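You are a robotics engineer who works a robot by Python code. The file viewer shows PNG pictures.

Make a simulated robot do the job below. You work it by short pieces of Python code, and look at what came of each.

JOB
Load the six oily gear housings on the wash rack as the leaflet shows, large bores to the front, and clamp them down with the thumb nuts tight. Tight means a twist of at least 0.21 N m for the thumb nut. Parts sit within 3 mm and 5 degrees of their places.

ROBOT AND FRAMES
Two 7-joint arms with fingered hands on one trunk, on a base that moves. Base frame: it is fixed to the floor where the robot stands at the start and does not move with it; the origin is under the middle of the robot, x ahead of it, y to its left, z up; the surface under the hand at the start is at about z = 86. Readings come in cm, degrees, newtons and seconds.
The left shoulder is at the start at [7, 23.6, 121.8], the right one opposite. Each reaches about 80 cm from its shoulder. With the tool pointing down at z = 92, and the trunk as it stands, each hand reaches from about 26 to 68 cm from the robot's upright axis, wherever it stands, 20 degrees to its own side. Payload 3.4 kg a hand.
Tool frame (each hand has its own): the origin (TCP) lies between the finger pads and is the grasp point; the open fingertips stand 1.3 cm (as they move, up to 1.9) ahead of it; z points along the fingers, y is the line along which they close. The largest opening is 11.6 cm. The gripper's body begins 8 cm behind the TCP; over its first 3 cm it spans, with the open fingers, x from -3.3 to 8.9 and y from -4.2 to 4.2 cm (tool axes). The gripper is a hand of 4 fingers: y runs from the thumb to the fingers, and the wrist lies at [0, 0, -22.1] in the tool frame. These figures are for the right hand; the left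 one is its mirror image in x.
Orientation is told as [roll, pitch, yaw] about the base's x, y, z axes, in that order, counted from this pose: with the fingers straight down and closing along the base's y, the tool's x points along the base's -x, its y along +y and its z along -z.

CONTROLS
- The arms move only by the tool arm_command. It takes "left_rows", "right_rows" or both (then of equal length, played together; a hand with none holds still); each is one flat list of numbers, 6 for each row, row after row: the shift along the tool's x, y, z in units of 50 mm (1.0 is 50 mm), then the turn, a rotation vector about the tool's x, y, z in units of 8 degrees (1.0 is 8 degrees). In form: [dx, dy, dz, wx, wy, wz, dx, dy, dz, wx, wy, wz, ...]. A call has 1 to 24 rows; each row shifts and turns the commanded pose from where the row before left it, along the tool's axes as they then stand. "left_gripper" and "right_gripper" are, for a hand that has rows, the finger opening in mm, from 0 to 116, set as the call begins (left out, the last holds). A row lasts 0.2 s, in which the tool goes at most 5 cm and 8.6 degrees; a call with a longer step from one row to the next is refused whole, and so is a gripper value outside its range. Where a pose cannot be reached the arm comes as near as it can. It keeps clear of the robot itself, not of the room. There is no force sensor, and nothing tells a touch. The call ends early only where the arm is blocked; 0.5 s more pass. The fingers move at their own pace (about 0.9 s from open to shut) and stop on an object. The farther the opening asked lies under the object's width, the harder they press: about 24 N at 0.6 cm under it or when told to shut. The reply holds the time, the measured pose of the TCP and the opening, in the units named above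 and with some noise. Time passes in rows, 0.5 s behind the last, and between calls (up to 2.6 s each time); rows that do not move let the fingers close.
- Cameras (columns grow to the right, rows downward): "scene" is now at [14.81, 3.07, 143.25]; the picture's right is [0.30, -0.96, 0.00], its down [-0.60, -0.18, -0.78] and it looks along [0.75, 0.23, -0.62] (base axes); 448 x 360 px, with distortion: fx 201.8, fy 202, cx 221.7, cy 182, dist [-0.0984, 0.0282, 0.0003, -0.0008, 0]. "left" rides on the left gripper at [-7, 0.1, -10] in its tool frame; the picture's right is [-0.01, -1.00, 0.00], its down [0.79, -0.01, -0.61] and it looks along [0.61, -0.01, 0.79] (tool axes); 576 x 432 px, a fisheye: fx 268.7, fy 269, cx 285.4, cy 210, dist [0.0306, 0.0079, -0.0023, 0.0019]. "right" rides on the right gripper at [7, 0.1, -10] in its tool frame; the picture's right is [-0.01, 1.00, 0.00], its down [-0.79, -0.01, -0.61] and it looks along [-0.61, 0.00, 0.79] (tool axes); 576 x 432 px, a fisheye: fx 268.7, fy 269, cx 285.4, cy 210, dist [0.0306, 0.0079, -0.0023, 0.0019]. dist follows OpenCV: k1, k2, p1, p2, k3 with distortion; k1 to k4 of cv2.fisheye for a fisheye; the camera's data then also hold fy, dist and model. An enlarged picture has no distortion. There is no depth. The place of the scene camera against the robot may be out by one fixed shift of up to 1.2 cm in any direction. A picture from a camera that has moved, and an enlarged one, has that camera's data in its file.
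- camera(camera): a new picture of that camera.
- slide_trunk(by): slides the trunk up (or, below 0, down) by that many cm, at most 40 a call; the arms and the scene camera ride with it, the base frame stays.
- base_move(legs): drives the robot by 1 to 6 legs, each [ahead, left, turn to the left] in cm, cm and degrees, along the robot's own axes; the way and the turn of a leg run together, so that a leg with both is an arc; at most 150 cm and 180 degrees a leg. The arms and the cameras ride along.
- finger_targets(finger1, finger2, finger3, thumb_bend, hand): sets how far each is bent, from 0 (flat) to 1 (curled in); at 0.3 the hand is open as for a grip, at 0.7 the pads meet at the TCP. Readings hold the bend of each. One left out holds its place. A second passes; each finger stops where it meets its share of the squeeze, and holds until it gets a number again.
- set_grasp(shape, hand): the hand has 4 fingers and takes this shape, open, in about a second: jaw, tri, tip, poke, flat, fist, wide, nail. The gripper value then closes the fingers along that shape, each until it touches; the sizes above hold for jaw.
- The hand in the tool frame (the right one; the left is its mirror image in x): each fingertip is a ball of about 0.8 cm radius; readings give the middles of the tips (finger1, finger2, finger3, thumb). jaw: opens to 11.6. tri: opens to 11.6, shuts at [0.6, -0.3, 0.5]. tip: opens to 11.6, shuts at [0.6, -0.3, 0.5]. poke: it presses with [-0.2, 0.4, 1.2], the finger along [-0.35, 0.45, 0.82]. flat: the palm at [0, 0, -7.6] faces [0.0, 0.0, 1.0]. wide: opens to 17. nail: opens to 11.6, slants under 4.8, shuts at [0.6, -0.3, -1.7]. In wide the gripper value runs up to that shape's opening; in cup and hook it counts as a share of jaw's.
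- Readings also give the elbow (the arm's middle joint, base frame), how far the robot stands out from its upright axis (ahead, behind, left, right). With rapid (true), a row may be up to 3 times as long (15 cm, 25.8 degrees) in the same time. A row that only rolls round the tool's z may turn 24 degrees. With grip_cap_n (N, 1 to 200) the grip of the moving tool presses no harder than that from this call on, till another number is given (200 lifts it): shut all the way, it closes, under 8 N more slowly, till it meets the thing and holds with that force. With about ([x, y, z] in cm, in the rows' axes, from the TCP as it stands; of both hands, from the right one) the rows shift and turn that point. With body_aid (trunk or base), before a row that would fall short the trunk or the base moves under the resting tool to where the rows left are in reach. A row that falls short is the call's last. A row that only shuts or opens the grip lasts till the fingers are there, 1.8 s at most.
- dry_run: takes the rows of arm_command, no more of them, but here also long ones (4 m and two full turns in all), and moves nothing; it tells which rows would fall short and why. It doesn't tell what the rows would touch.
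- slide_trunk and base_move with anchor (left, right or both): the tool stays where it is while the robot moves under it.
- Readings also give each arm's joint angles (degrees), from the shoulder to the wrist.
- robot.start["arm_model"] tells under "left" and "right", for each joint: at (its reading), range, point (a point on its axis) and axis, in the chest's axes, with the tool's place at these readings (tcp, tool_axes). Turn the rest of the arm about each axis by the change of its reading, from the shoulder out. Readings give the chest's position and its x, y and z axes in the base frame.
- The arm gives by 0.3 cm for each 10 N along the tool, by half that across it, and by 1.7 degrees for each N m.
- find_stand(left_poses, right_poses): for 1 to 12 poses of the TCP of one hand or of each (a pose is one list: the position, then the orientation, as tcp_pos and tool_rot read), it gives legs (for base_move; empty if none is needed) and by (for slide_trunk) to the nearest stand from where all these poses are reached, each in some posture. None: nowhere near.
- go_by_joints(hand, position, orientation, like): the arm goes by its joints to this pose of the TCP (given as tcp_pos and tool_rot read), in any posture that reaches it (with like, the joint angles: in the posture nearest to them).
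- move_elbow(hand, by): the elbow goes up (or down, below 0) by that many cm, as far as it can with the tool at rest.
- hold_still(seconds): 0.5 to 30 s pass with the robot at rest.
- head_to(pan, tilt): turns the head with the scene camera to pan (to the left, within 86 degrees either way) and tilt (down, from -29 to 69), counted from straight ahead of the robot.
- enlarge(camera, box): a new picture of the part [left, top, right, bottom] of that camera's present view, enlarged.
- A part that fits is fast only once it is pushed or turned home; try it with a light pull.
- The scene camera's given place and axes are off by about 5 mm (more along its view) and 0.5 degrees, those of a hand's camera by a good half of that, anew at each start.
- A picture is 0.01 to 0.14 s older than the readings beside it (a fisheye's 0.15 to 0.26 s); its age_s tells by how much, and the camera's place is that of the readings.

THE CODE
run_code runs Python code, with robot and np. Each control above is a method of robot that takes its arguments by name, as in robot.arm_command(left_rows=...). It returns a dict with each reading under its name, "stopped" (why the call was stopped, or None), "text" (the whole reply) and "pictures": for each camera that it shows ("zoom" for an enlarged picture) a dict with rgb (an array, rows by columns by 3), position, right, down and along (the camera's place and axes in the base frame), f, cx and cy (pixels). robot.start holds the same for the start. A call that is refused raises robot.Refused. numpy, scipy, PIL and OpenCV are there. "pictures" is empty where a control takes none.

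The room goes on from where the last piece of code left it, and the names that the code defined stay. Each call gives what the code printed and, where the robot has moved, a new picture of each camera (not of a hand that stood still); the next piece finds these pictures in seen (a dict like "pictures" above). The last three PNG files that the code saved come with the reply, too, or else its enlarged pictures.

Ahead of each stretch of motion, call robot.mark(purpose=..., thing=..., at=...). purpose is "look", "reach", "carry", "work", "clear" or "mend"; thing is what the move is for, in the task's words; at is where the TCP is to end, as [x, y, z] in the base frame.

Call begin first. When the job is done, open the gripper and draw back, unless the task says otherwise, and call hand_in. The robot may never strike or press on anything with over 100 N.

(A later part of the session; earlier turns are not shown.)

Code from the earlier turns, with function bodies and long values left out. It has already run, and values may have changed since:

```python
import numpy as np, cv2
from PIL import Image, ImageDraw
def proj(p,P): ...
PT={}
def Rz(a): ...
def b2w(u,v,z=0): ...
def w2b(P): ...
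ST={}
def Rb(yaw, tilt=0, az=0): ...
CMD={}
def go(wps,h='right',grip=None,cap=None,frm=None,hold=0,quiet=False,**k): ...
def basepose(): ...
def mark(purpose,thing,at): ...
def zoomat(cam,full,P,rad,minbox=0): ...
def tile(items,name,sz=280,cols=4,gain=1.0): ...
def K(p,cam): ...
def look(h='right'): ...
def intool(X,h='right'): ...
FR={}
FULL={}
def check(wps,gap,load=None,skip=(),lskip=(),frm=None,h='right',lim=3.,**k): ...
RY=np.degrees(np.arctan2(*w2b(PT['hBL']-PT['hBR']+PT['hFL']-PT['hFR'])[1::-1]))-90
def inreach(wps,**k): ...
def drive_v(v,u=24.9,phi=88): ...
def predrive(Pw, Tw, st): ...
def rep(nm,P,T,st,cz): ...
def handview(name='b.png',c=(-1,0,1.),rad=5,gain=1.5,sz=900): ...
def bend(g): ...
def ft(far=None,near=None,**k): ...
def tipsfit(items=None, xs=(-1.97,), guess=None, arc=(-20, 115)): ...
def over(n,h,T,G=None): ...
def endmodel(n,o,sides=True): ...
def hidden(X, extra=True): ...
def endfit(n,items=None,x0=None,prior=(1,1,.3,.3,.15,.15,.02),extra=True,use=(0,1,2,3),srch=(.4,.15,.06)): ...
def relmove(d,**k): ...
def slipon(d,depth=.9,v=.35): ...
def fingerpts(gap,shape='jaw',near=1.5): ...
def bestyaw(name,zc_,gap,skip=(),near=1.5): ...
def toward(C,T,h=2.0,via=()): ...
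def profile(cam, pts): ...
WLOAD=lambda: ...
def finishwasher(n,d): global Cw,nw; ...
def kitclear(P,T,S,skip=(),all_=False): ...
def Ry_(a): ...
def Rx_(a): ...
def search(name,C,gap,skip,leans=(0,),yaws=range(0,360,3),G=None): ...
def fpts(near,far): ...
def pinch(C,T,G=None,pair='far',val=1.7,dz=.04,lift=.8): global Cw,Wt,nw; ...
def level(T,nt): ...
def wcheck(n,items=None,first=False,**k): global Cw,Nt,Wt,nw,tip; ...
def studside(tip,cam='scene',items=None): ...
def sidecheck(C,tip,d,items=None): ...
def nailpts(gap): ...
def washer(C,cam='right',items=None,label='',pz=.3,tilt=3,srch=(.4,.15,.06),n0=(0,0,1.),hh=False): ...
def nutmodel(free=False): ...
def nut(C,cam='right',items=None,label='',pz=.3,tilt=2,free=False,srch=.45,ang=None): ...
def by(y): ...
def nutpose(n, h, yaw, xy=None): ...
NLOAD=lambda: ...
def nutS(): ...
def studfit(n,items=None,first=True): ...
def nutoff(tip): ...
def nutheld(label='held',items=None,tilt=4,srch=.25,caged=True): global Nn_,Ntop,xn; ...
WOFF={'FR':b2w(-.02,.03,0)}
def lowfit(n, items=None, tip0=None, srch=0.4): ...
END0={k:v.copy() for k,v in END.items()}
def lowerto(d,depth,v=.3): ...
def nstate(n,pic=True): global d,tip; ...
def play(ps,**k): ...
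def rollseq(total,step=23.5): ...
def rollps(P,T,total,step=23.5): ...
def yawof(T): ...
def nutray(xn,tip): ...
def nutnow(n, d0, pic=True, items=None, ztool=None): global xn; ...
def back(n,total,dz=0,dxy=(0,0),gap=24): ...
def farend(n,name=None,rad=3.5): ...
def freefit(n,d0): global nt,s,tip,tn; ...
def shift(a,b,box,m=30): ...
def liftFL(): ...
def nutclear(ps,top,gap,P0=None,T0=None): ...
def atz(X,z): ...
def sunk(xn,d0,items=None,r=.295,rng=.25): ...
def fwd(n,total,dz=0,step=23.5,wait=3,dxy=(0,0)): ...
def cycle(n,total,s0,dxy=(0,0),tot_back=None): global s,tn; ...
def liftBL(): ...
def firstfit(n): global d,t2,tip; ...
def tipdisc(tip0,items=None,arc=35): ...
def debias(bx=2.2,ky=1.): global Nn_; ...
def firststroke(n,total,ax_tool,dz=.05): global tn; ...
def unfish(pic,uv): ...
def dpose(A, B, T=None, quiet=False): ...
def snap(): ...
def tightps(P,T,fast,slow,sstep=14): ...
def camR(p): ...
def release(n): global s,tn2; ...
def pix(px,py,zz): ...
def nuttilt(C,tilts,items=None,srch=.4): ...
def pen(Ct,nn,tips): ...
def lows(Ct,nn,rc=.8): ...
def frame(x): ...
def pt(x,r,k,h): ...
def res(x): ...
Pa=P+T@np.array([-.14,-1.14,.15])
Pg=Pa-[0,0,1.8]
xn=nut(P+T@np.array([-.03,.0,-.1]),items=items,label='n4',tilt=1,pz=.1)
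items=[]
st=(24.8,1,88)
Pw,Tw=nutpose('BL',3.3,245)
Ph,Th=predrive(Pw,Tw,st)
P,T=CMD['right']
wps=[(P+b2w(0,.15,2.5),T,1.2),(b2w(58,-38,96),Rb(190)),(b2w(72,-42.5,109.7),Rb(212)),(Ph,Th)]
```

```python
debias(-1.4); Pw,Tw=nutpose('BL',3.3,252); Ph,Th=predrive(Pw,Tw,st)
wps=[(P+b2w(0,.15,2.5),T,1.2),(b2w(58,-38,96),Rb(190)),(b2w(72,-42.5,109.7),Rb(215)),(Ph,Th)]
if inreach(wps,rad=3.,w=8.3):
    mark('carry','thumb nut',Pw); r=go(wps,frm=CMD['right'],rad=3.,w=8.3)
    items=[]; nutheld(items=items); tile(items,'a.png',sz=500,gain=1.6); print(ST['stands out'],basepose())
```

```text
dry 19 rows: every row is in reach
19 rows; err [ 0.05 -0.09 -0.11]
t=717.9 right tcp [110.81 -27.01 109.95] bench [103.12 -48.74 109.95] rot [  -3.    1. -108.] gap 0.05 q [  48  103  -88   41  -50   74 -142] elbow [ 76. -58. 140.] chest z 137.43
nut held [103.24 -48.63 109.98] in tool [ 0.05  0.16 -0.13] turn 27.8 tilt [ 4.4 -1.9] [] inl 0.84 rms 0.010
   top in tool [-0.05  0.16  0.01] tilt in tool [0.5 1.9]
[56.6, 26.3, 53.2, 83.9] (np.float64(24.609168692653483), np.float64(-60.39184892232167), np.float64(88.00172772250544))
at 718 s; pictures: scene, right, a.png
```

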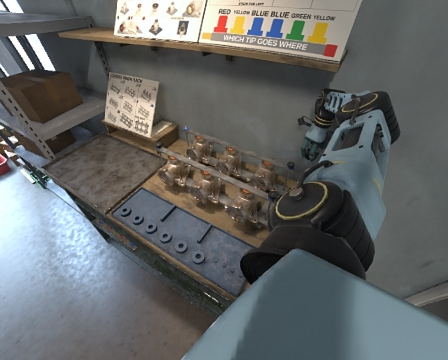

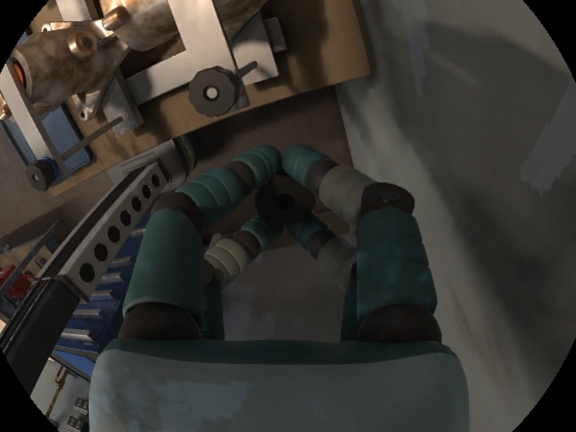

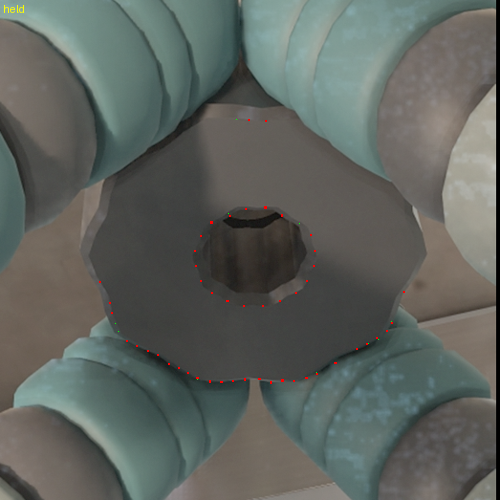

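```python
mark('carry','thumb nut',Pw); drive_v(st[1],u=st[0]); print(basepose(),ST['stands out'])
items=[]; nutheld(items=items); handview('b.png',c=(0,0,3.),rad=5.5)
```

```text
leg [61.4  1.9  0. ] base [24.75  0.87 87.94] odo [24.1, 5.26, 99.4] [24.67  0.31  0.  ]
t=722.4 right tcp [ 98.79  32.91 109.84] bench [103.39  12.37 109.84] rot [  -3.     0.9 -108. ] gap 0.05 q [  48  102  -88   40  -50   74 -143] elbow [ 76.   3. 140.] chest z 137.28
(np.float64(24.75066053813719), np.float64(0.8709781431808069), np.float64(87.93767540663708)) [56.7, 26.3, 53.2, 84.0]
nut held [103.65  12.72 110.17] in tool [ 0.17  0.16 -0.29] turn 26.9 tilt [ 4.9 -3.1] [] inl 0.88 rms 0.008
   top in tool [-0.03  0.16 -0.01] tilt in tool [-0.5  2.6]
at 722 s; pictures: scene, right, left, b.png
```

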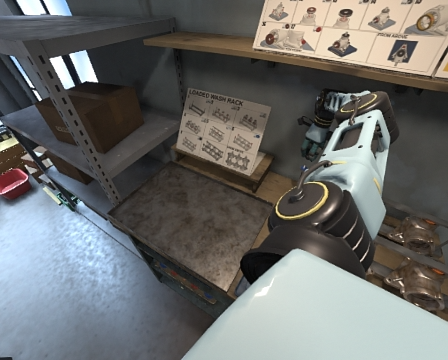

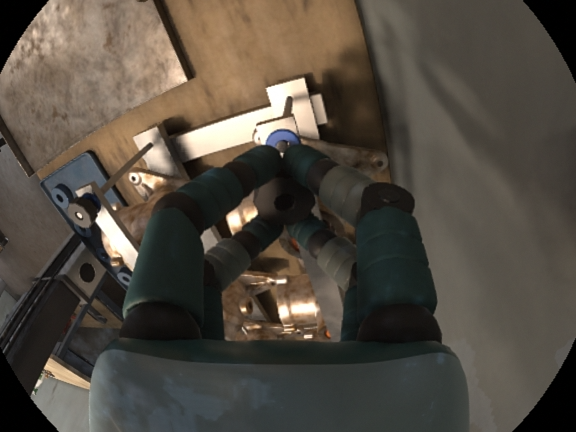

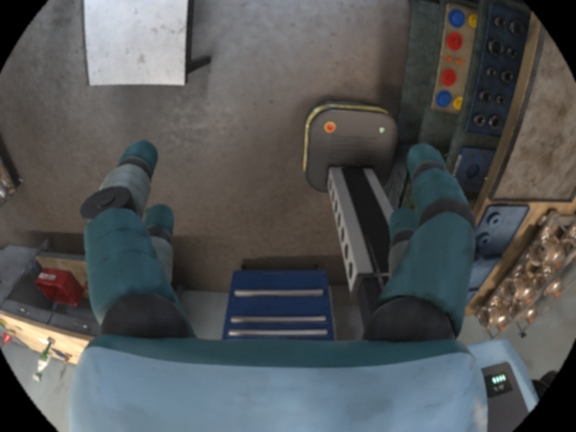

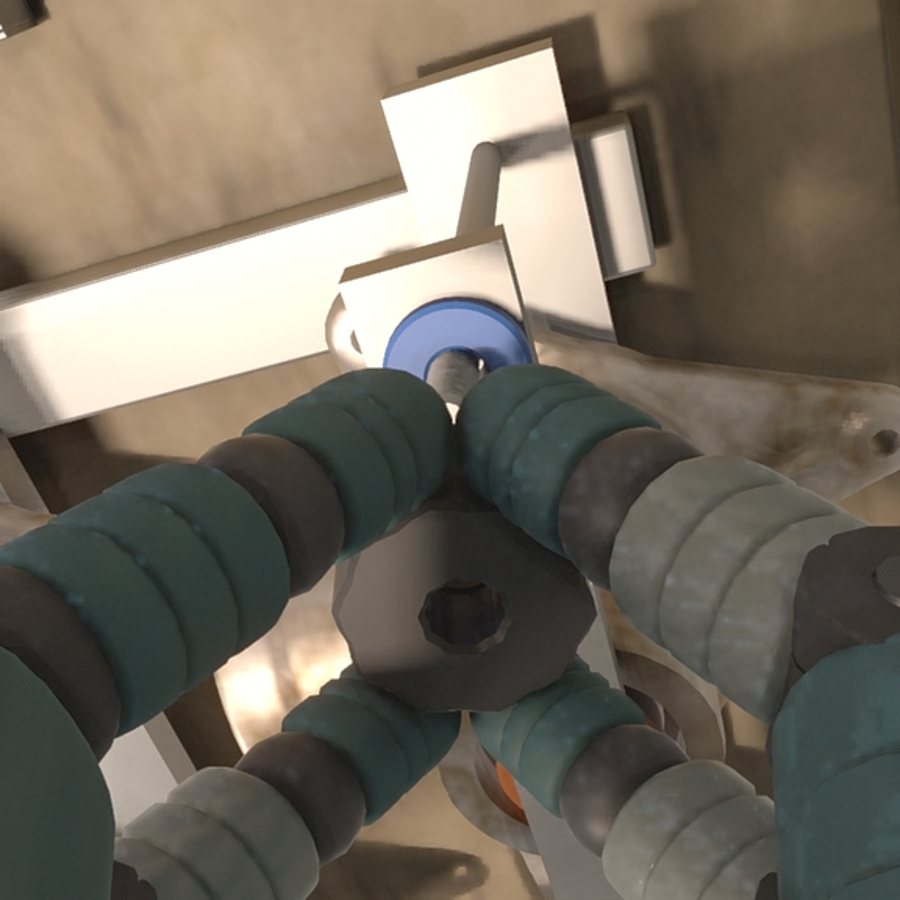

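```python
items=[]; P,T=FR['right']; wc,_=washer(np.r_[(P+T@np.array([-.2,0,6.7]))[:2],103.23],items=items,label='w',pz=.02,tilt=.3)
tip=wc+[0,0,1.83]; END0['BL']=np.r_[tip-[.05,.05,2.04],.06,.05,.05,2.04]; WOFF['BL']=T@np.array([0,.02,0])*[1,1,0]
t2=lowfit('BL',items,tip0=tip,srch=.1); tile(items,'a.png',sz=600,gain=1.6); d=nutoff(t2); print(intool(tip))
A=snap()
for uv in ((358,10),(375,80),(384,140)):
    dd=np.array([A['right'],A['down'],A['along']]).T@unfish(A,np.array([uv],float))[0]; o=np.array(A['position']); print('bench back edge',w2b(o+dd*(86-o[2])/dd[2]))
```

```text
washer w [103.16  12.75 103.23] in tool [-0.07  0.04  6.66] tilt [0. 0.] inliers 0.34 rms 0.008
BL tip [103.29  12.95 105.73] in tool [ 0.21 -0.02  4.17] yaw 1.37 inl 0.72 rms 0.012 [28 41  7]
nut bottom minus tip (bench) [ 0.13 -0.32  2.37] (tool) [-0.23  0.1  -2.38]
[-0.04 -0.05  4.83]
bench back edge [113.51  20.28  86.  ]
bench back edge [113.48  11.45  86.  ]
bench back edge [113.19   3.1   86.  ]
at 722 s; pictures: a.png
```

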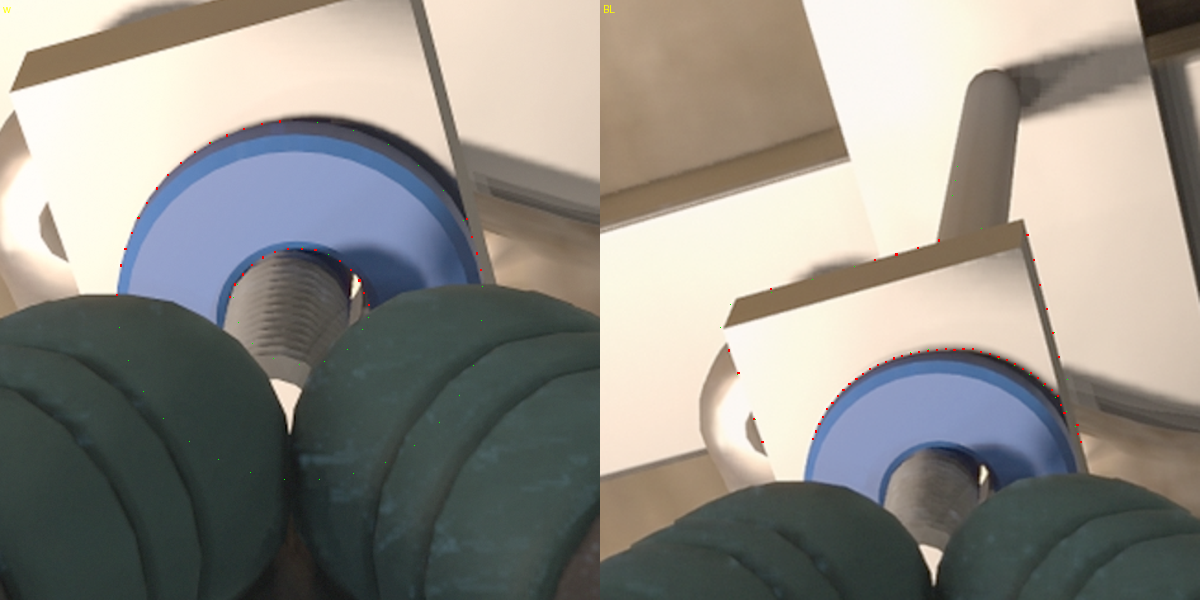

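```python
from PIL import ImageDraw
def overlay(tip,name='a.png',rad=1.8,c=None,extra=None):
    z=zoomat('right',FULL['right'],tip-[0,0,1.2] if c is None else c,rad); zc=K(z,'right'); k=900/z['rgb'].shape[1]
    im=Image.fromarray((255*(z['rgb']/255.)**(1/1.6)).astype(np.uint8)).resize((900,int(z['rgb'].shape[0]*k)),Image.BICUBIC); dr=ImageDraw.Draw(im); a=np.linspace(0,6.283,60)[:,None]; D_=np.c_[np.cos(a),np.sin(a),0*a]
    o=np.array(zc['position']); e1=tip-o; e1[2]=0; e1/=np.linalg.norm(e1); e2=np.cross([0,0,1],e1); L=np.linspace(.1,12,150)[:,None]*[0,0,1]
    for X in [tip+.295*D_,tip-[0,0,.1]+.4*D_,tip+.4*e2-L,tip-.4*e2-L]+(extra or []):
        for p in (proj(zc,X)+.5)*k: dr.ellipse([p[0]-1.2,p[1]-1.2,p[0]+1.2,p[1]+1.2],fill=(255,0,0))
    im.save(name)
tip=wc+[0,0,1.83]+T@np.array([0,-.06,0])*[1,1,0]; overlay(tip,rad=3.2,c=tip-[0,0,3.2]); d=nutoff(tip)
```

```text
nut bottom minus tip (bench) [ 0.32 -0.13  3.03] (tool) [ 0.02  0.19 -3.05]
at 722 s; pictures: a.png
```

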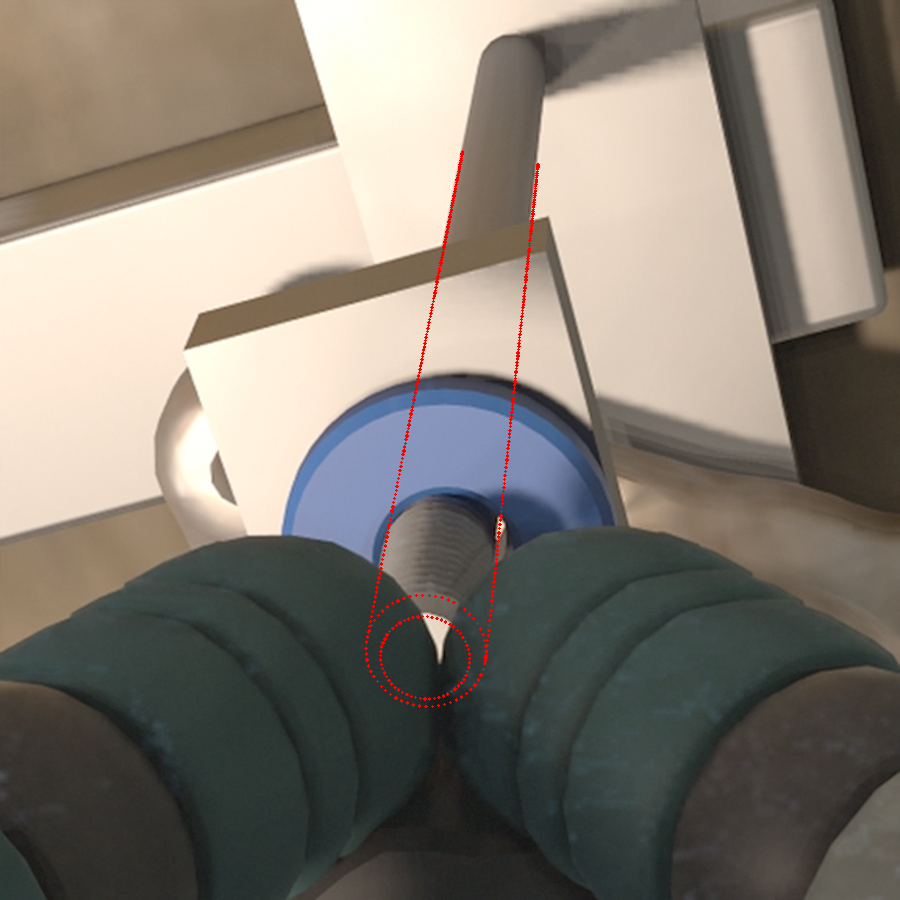

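```python
z=zoomat('right',FULL['right'],tip-[0,0,3.2],3.2); zc=K(z,'right'); Hh,Ww=z['rgb'].shape[:2]
def pixw(px,py,zz,k=900):
    u=(px*Ww/k-.5-zc['cx'])/zc['f']; v=(py*Ww/k-.5-zc['cy'])/zc['f']; dd=np.array(zc['along'])+u*np.array(zc['right'])+v*np.array(zc['down']); o=np.array(zc['position']); return o+dd*(zz-o[2])/dd[2]
tip=tip+T@np.array([.02,-.01,0])*[1,1,0]
cA=pixw(185,350,tip[2]-2.03)-tip; cB=pixw(548,250,tip[2]-2.03)-tip; foot=pixw(515,34,89.5)-tip; print(w2b(cA),w2b(cB),np.linalg.norm(cA-cB),w2b(foot))
PT['tBL']=tip.copy(); WOFF['BL']=np.r_[(wc-tip)[:2],0]
Nn_=np.array([np.radians(.7),np.radians(2.3),-1.]); Nn_/=np.linalg.norm(Nn_)
Pd,Td=nutpose('BL',.3,252); P,T=CMD['right']; Pg=P+(Pd-FR['right'][0]); print(w2b(Pg-P))
mark('carry','thumb nut',Pg); go([(np.r_[Pg[:2],Pg[2]+1.3],Td,1.),(Pg,Td,.8)],frm=CMD['right'],rad=.5,ramp=1)
items=[]; nutheld(items=items); tip=lowfit('BL',items,srch=.25); d=nutoff(tip); tile(items,'b.png',sz=550,gain=1.6)
def barlines(t): 
    ax=b2w(0,-1,0)@Rz(-RY); s=np.linspace(0,1,30)[:,None]; return [t+cA+(cB-cA)*s,t+cA+ax*3*s,t+cB+ax*3*s]
overlay(tip,rad=3.4,c=tip-[0,0,3.6],extra=barlines(tip))
```

```text
[-1.27  1.81 -2.03] [ 1.34  1.69 -2.03] 2.619120856356232 [  0.16   0.39 -15.56]
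[-0.48  0.25 -2.74]
5 rows; err [ 0.13 -0.12 -0.01]
t=723.9 right tcp [ 98.4   33.06 107.11] bench [103.04  12.6  107.11] rot [   2.3    0.8 -108. ] gap 0.04 q [  46  106  -91   53  -52   63 -136] elbow [ 75.   2. 141.] chest z 137.31
nut held [103.24  12.81 107.39] in tool [ 0.18  0.17 -0.3 ] turn 26.5 tilt [ 0.1 -2. ] [] inl 0.93 rms 0.008
   top in tool [-0.04  0.17 -0.01] tilt in tool [-1.  3.]
BL tip [103.16  12.69 105.08] in tool [-0.    0.04  2.  ] yaw -0.38 inl 0.78 rms 0.010 [19  3 19]
nut bottom minus tip (bench) [ 0.02 -0.01  0.21] (tool) [-0.    0.04 -0.21]
at 724 s; pictures: scene, right, b.png, a.png
```

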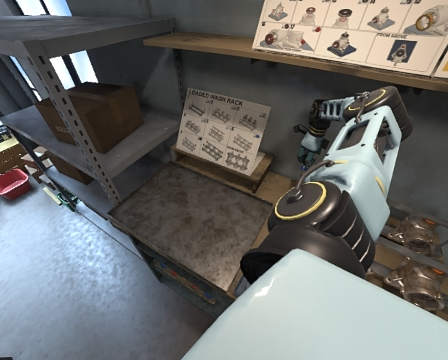

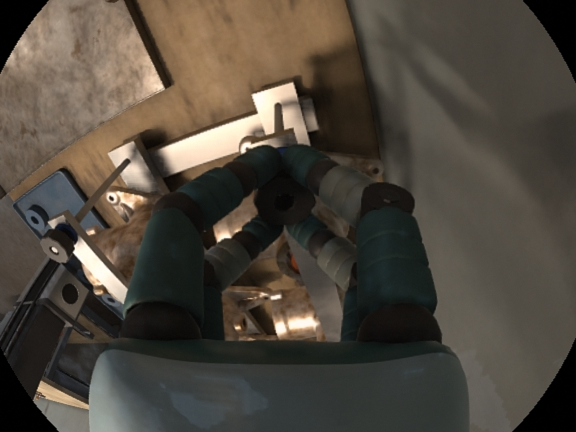

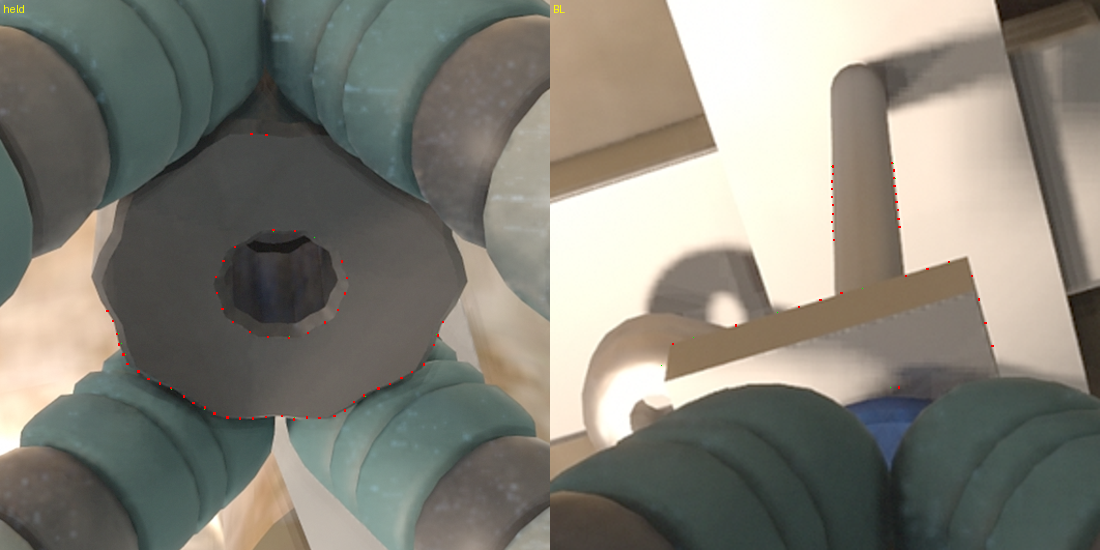

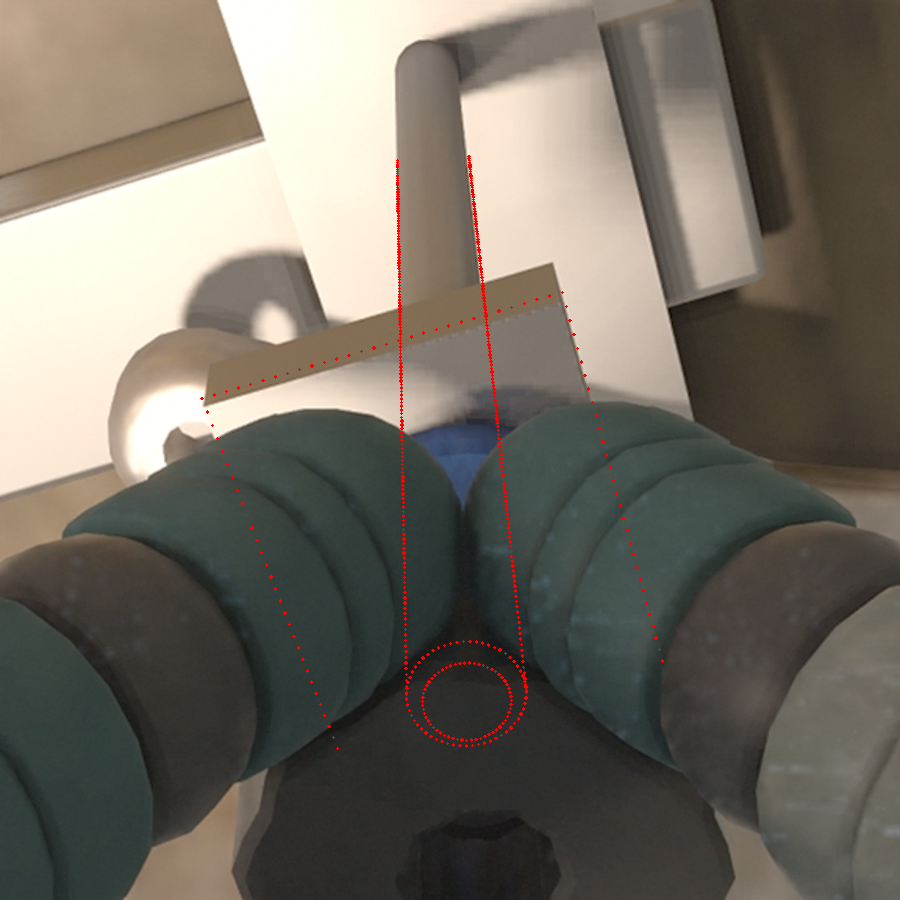

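```python
P,T=CMD['right']; dxy=T@np.array([-.04,-.05,0])*[1,1,0]; mark('carry','thumb nut',P+dxy-[0,0,1.8])
go([(P+dxy-[0,0,.15],T,.2),(P+dxy-[0,0,1.8],T,.3)],frm=CMD['right'],rad=0,ramp=1)
items=[]; nutheld(items=items); print(w2b(CMD['right'][0]),w2b(FR['right'][0]),ST['right_fingertips']); s=sunk(xn,.72,items); tile(items,'a.png',sz=500,gain=2); handview('b.png',c=(0,0.1,.2),rad=1.3,gain=2.4)
```

```text
8 rows; err [-0.01 -0.08  0.14]
t=726.1 right tcp [ 98.21  33.07 105.46] bench [102.85  12.65 105.46] rot [   2.3    0.9 -107.9] gap 0.13 q [  46  104  -94   52  -50   60 -137] elbow [ 76.   3. 140.] chest z 137.31
nut held [103.17  12.71 105.89] in tool [ 0.12  0.24 -0.45] turn 26.6 tilt [-0.6 -1.6] [] inl 0.92 rms 0.011
   top in tool [-0.04  0.24 -0.24] tilt in tool [-0.8  2.2]
[102.88  12.72 105.32] [102.93  12.68 105.43] [[1.89, 0.77, 0.38], [-1.91, 0.66, 0.48], [-1.8, -0.93, 0.51], [1.91, -0.84, 0.39]]
tip lies 0.652 under the top, side -0.004 r 0.295 inl 1.00
at 726 s; pictures: scene, right, a.png, b.png
```

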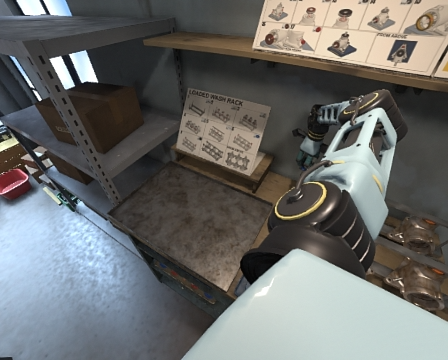

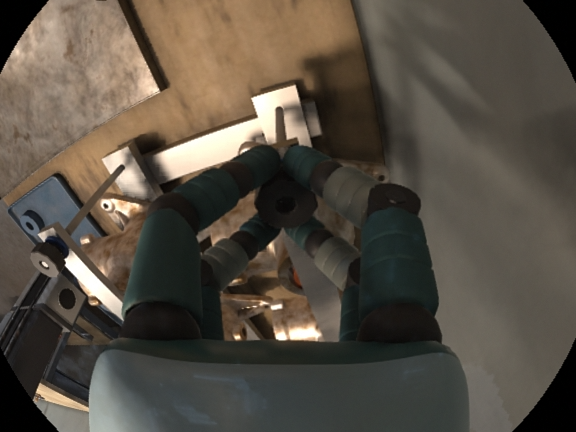

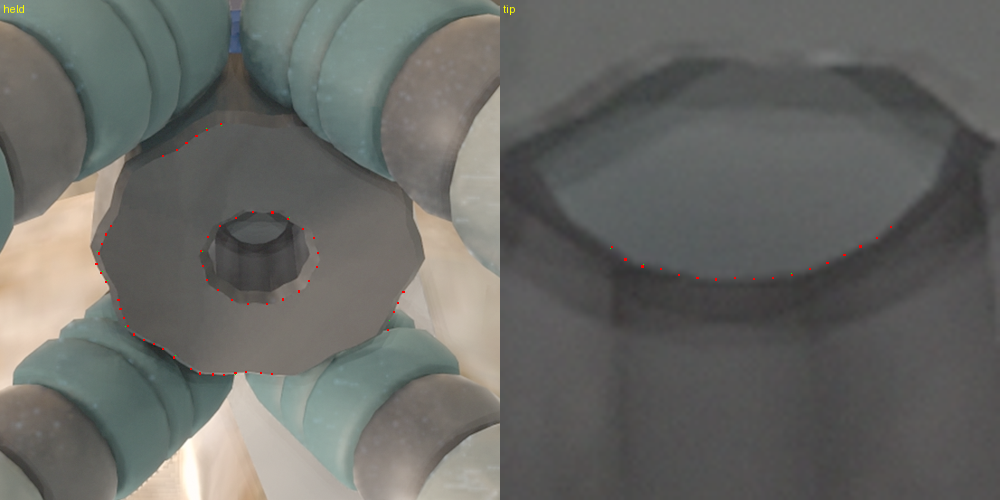

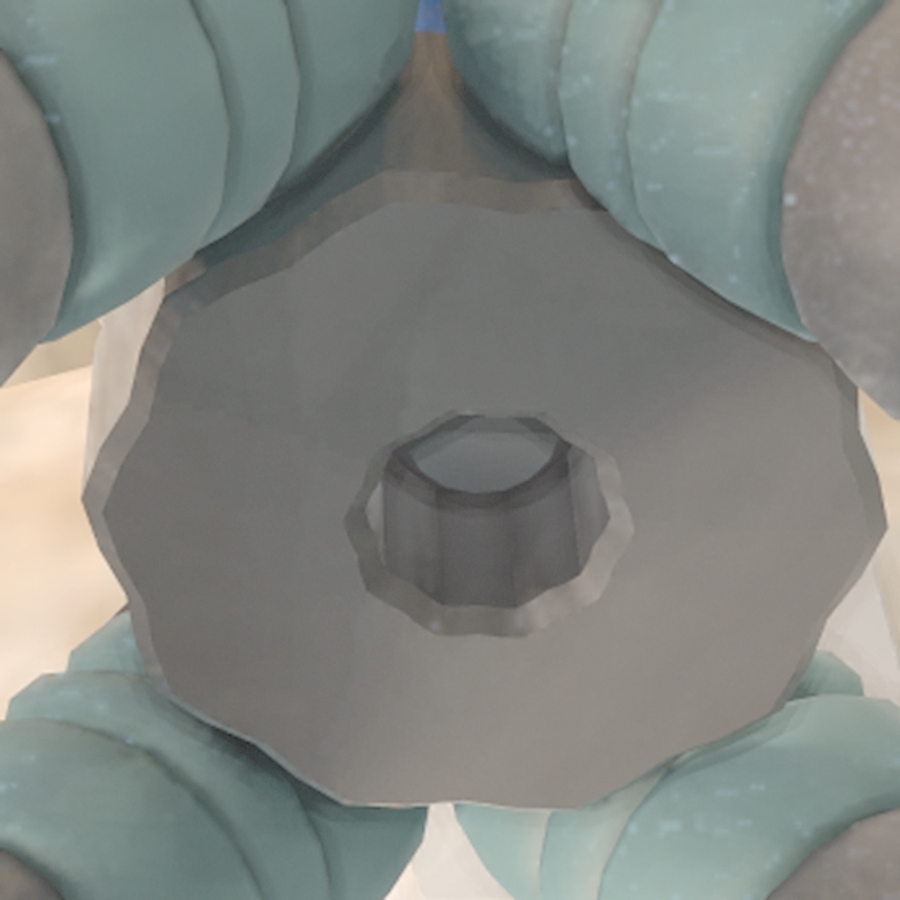

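```python
FULL['scene']=robot.camera(camera='scene')['pictures']['scene']; P,T=FR['right']
z=zoomat('scene',FULL['scene'],P+T@np.array([5,0,-9]),8); zc=K(z,'scene'); k=900/z['rgb'].shape[1]
im=Image.fromarray((255*(z['rgb']/255.)**(1/1.6)).astype(np.uint8)).resize((900,int(z['rgb'].shape[0]*k)),Image.BICUBIC); dr=ImageDraw.Draw(im); a=np.linspace(-1,1,80)[:,None]
for r_,col in ((7,(0,255,0)),(9,(255,255,0)),(10.2,(255,0,0))):
    for p in (proj(zc,P+(np.c_[r_*np.cos(a),r_*np.sin(a),0*a-11])@T.T)+.5)*k: dr.ellipse([p[0]-1.5,p[1]-1.5,p[0]+1.5,p[1]+1.5],fill=col)
im.save('a.png'); print(ST['stands out'])
```

```text
[56.6, 26.3, 53.2, 83.1]
at 726 s; pictures: a.png
```

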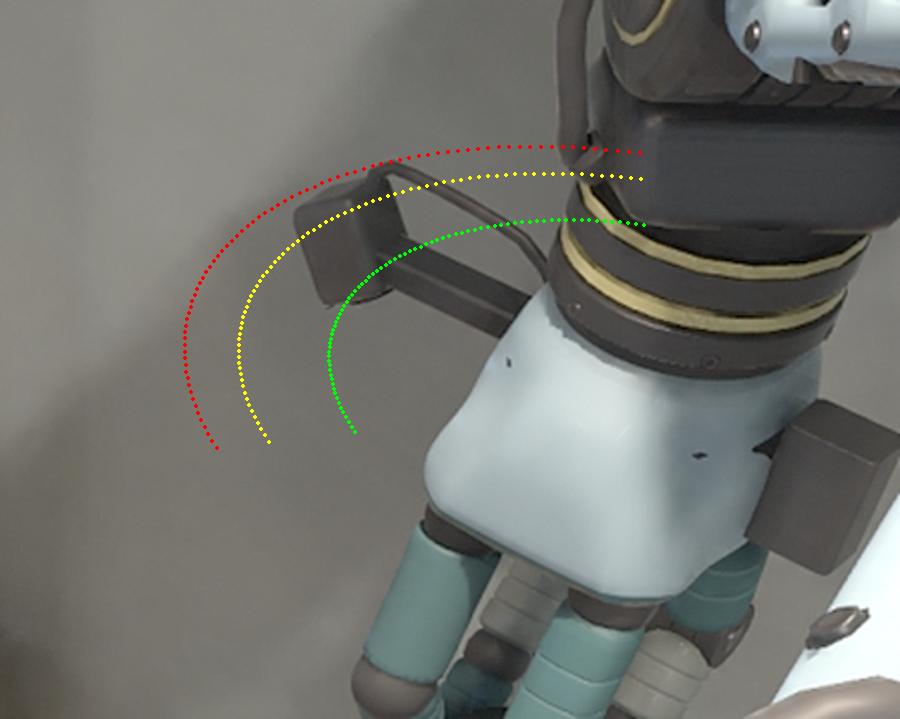

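```python
Hh,Ww=z['rgb'].shape[:2]
def rayt(px,py):
    u=(px/k-.5-zc['cx'])/zc['f']; v=(py/k-.5-zc['cy'])/zc['f']; dd=np.array(zc['along'])+u*np.array(zc['right'])+v*np.array(zc['down']); return T.T@(np.array(zc['position'])-P),T.T@dd
for p,ys in (((293,212),(-1.1,0)),((330,305),(-1.1,0)),((302,195),(-1.1,0,1.1)),((360,185),(-1.1,1.1)),((385,170),(1.1,0)),((400,225),(1.1,0)),((385,262),(0,)),((520,318),(0,))):
    o,dd=rayt(*p); print(p,[(o+dd*(y-o[1])/dd[1]).round(1).tolist() for y in ys])
A=snap(); Image.fromarray((255*(A['rgb']/255.)**(1/1.5)).astype(np.uint8)).crop((300,0,480,200)).resize((810,900),Image.BICUBIC).save('b.png')
```

```text
(293, 212) [[9.0, -1.1, -12.0], [9.6, 0.0, -11.3]]
(330, 305) [[7.5, -1.1, -10.2], [8.0, 0.0, -9.4]]
(302, 195) [[8.9, -1.1, -12.5], [9.5, 0.0, -11.8], [10.0, 1.1, -11.0]]
(360, 185) [[7.6, -1.1, -13.4], [8.7, 1.1, -11.9]]
(385, 170) [[8.2, 1.1, -12.6], [7.7, 0.0, -13.3]]
(400, 225) [[7.4, 1.1, -11.4], [6.9, 0.0, -12.2]]
(385, 262) [[7.0, 0.0, -11.1]]
(520, 318) [[3.5, 0.0, -11.3]]
at 726 s; pictures: b.png
```

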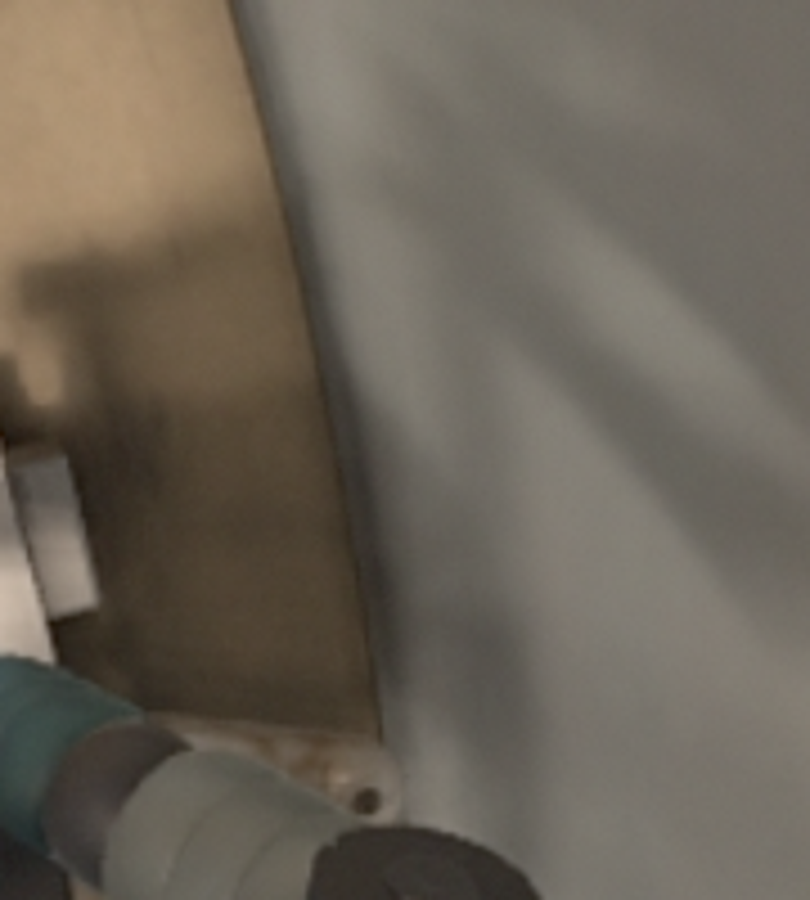

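```python
res_=firststroke('BL',294,(-.04,.19,.55)); print(ST["right joints allow a turn about the tool's z of"])
if res_ and abs(res_[1]-.55)<.04:
    back('BL',316,dz=-.05); tn,s=nutnow('BL',.55,ztool=-.25); print(ST["right joints allow a turn about the tool's z of"]); handview('b.png',c=(0,0,1.),rad=5)
```

```text
every row is in reach
16 rows; err [-0.14 -0.11  0.1 ] rot err [-0.    0.3   0.11] None
t=729.9 right tcp [ 98.31  32.96 105.47] bench [102.93  12.52 105.47] rot [  0.    0.3 -42.1] gap 0.39 q [ 18 101 -79  45 -33  62 149] elbow [ 76.   5. 140.] chest z 137.26
[[1.89, 0.95, 0.38], [-1.89, 1.05, 0.58], [-2.0, -1.04, 0.41], [1.74, -0.89, 0.5]] expected turn 20.58034978411655
nut BL [103.12  12.91 106.12] in tool [ 0.13  0.22 -0.63] turn 8.6 tilt [ 2.8 -2.4] [] inl 0.82 rms 0.009
tip lies 0.557 under the top, side -0.004 r 0.295 inl 1.00
[20.0, -320.0]
17 rows; err [-0.    0.01  0.02] rot err [0.   0.   0.01] None
t=734.7 right tcp [ 98.42  33.1  105.34] bench [103.07  12.63 105.34] rot [  0.   0. -86.] gap 2.56 q [  43  101  -92   45  -46   64 -163] elbow [ 75.   4. 139.] chest z 137.12
nut BL [103.15  12.78 105.96] in tool [ 0.25  0.06 -0.72] turn 7.6 tilt [ 0.2 -3.4] [] inl 0.74 rms 0.009
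tip lies 0.552 under the top, side 0.001 r 0.295 inl 1.00
[340.0, -10.0]
at 735 s; pictures: scene, right, a.png, b.png
```

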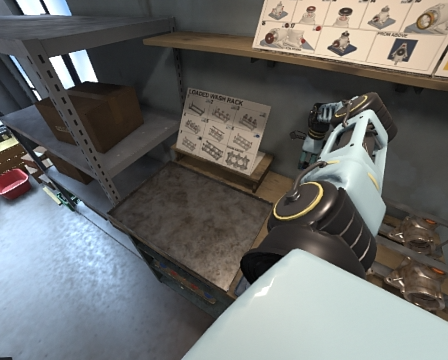

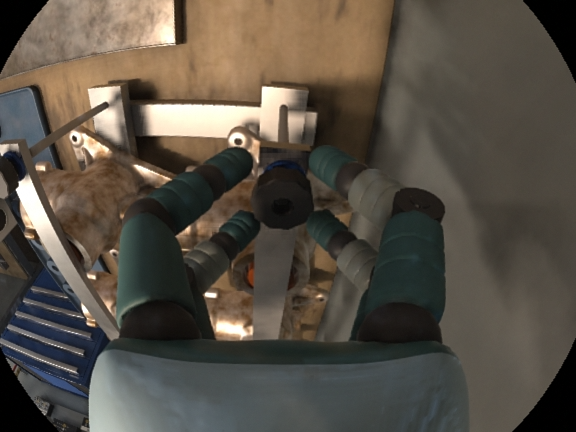

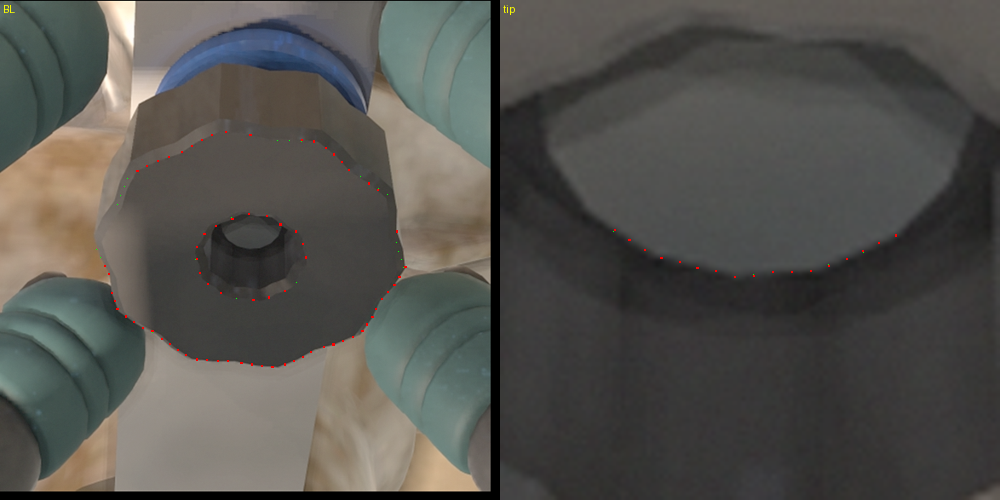

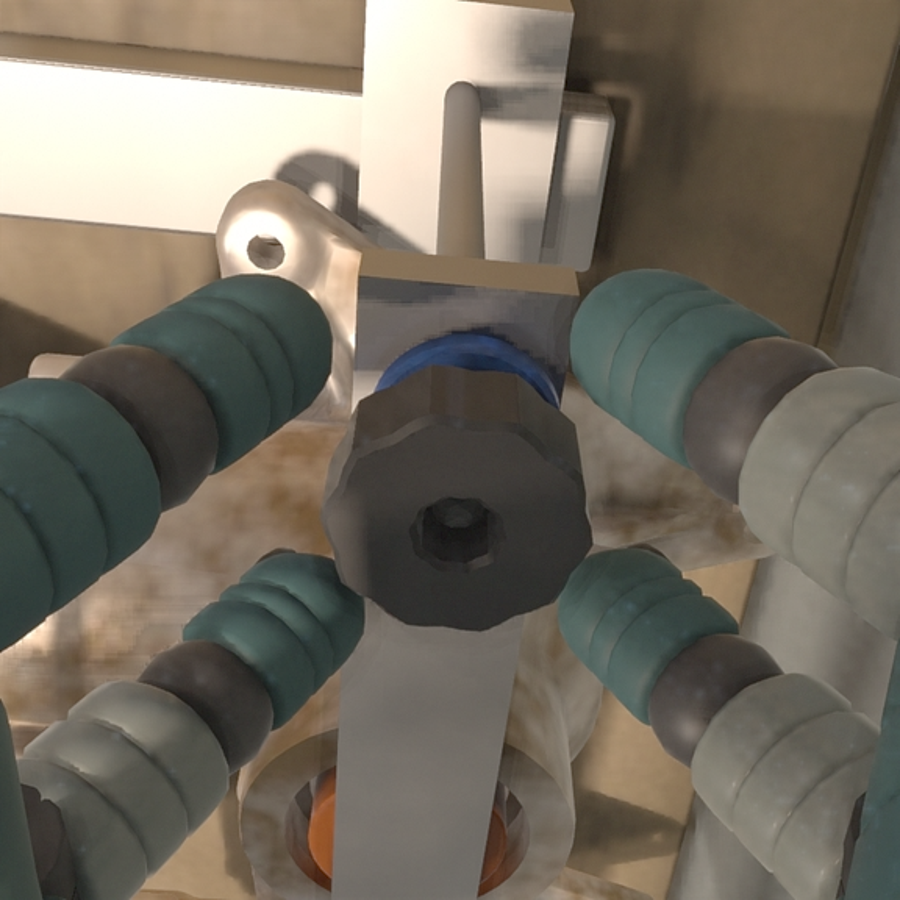

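```python
def cycle(n,total,s0,dxy=(0,0),dz=-.05):
    global tn,s
    r=fwd(n,total,dz=dz,dxy=dxy); e=s0-total/360*.125; ex=(tn-total)%36
    if r.get('stopped'): return None
    r=back(n,total,dz=-.05)
    if r.get('stopped'): return None
    tn,s=nutnow(n,e,ztool=-.25); print('>>> expected depth %.3f got %.3f; slip %.1f'%(e,s,(tn-ex+18)%36-18)); return s if abs(s-e)<.04 else None
s1=.552
for i in range(3):
    s1=cycle('BL',322,s1,dxy=(.06,.04) if i==0 else (0,0),dz=.05 if i==0 else -.05)
    if s1 is None: break
```

```text
18 rows; err [ 0.19  0.02 -0.16] rot err [0.1  0.   0.01] None
t=739.5 right tcp [ 98.66  33.2  105.21] bench [103.32  12.68 105.21] rot [ -0.1   0.  -48. ] gap 0.1 q [ 21 100 -80  44 -35  62 156] elbow [ 76.   5. 140.] chest z 137.65
17 rows; err [ 0.    0.03 -0.1 ] rot err [0.   0.   0.11] None
t=744.3 right tcp [ 98.47  33.17 105.22] bench [103.13  12.69 105.22] rot [  0.    0.  -86.1] gap 2.29 q [  44  100  -93   44  -46   65 -163] elbow [ 76.   4. 139.] chest z 137.28
nut BL [103.09  12.81 105.93] in tool [ 0.21 -0.03 -0.62] turn 14.2 tilt [ 0.7 -4. ] [] inl 0.71 rms 0.009
tip lies 0.448 under the top, side 0.002 r 0.295 inl 1.00
>>> expected depth 0.440 got 0.448; slip 4.6
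18 rows; err [ 0.01 -0.01 -0.07] rot err [-0.1  -0.1   0.21] None
t=749.2 right tcp [ 98.48  33.14 105.2 ] bench [103.13  12.66 105.2 ] rot [  0.1  -0.1 -48.2] gap 0.12 q [ 22 100 -81  44 -36  62 156] elbow [ 76.   5. 140.] chest z 137.57
17 rows; err [ 0.04 -0.13 -0.07] rot err [-0.1   0.1  -0.19] None
t=754.0 right tcp [ 98.54  33.03 105.15] bench [103.17  12.54 105.15] rot [  0.1   0.1 -85.8] gap 2.37 q [  45  100  -94   44  -46   65 -163] elbow [ 76.   4. 138.] chest z 137.33
nut BL [103.24  13.07 105.83] in tool [ 0.33  0.02 -0.57] turn 5.9 tilt [ 0.6 -3.9] [] inl 0.70 rms 0.010
tip lies 0.332 under the top, side -0.003 r 0.295 inl 1.00
>>> expected depth 0.336 got 0.332; slip -10.3
18 rows; err [ 0.15  0.06 -0.04] rot err [ 0.2  -0.1   0.01] None
t=758.8 right tcp [ 98.61  33.23 105.13] bench [103.28  12.72 105.13] rot [ -0.2  -0.1 -48. ] gap 0.0 q [ 22 100 -81  44 -35  62 156] elbow [ 76.   5. 140.] chest z 137.38
17 rows; err [ 0.   -0.13  0.02] rot err [0.   0.   0.21] None
t=763.6 right tcp [ 98.5   33.02 105.14] bench [103.13  12.54 105.14] rot [  0.    0.  -86.2] gap 2.48 q [  46  100  -95   44  -46   64 -163] elbow [ 76.   4. 139.] chest z 137.66
nut BL [103.15  12.6  105.44] in tool [ 0.04 -0.01 -0.3 ] turn 2.4 tilt [-0.2 -1.1] [] inl 0.75 rms 0.009
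tip lies 0.210 under the top, side -0.006 r 0.295 inl 1.00
>>> expected depth 0.220 got 0.210; slip -5.5
at 764 s; pictures: scene, a.png
```

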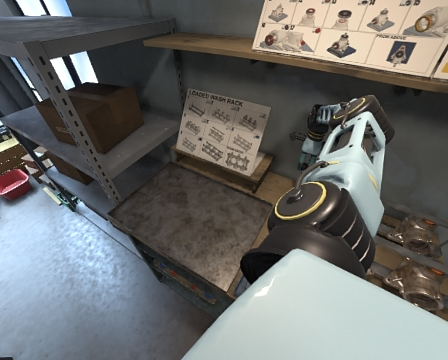

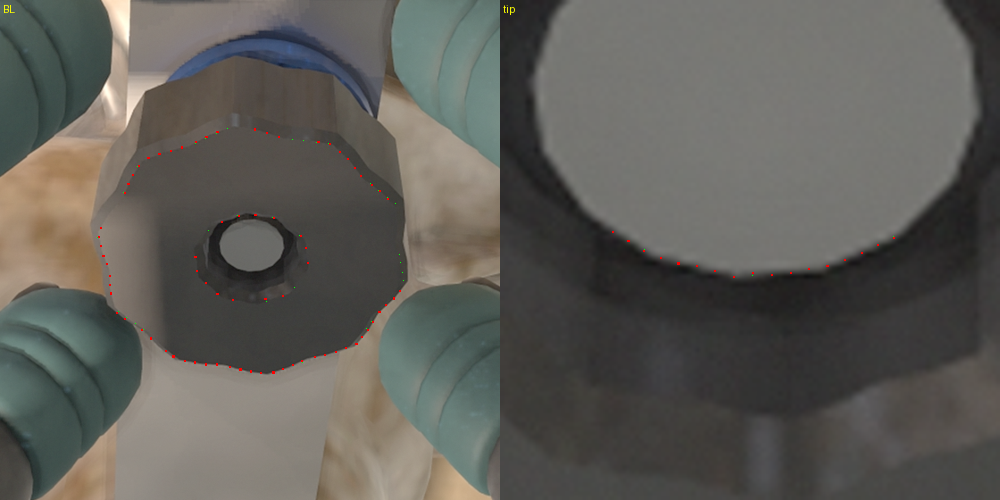

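```python
P,T=CMD['right']; P1=P-[0,0,.08]; ps=[(P1,T)]*3+tightps(P1,T,230,94)
mark('work','thumb nut',P1); r=play(ps,right_gripper=0); Q0=np.array(ST['right_joint angles']); print(Q0,ST['right_fingertips'],'turn if no slip',(tn-324)%36)
```

```text
21 rows; err [-0.47 -0.33  0.43] rot err [0.2  0.   0.31] None
t=769.0 right tcp [ 98.08  32.73 105.47] bench [102.66  12.34 105.47] rot [ -0.2   0.  -50.3] gap 0.0 q [ 18 101 -79  44 -33  62 158] elbow [ 76.   5. 140.] chest z 137.33
[ 18.4 100.9 -79.2  44.4 -33.2  62.3 157.7] [[1.97, -0.42, -0.17], [-1.9, -0.48, -0.14], [-1.94, -1.02, 0.66], [1.86, -0.97, 0.54]] turn if no slip 2.3832376970434552
at 769 s; pictures: scene, right, left
```

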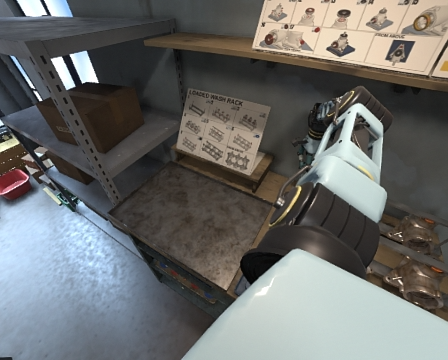

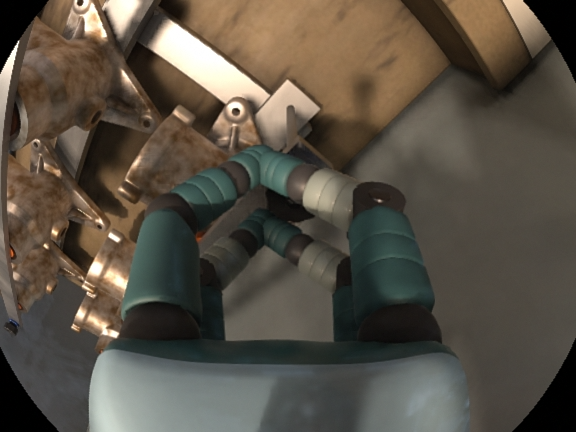

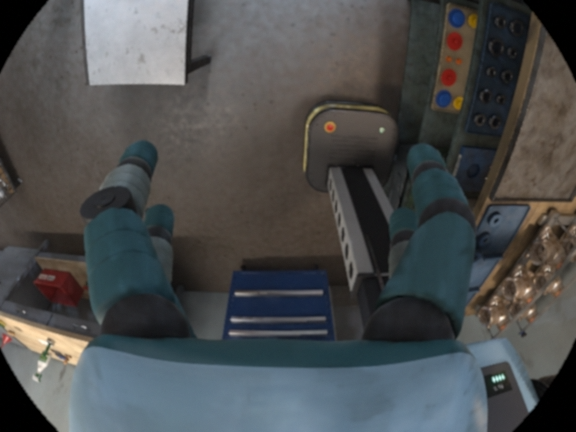

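```python
tn1,s=nutnow('BL',.125,ztool=-.3); handview('b.png',c=(0,0,1.),rad=4)
```

```text
nut BL [102.5   11.95 105.32] in tool [-0.18 -0.33  0.21] turn 0.4 tilt [5.9 4.5] [] inl 0.56 rms 0.009
tip lies 0.348 under the top, side 0.015 r 0.295 inl 0.82
at 775 s; pictures: a.png, b.png
```

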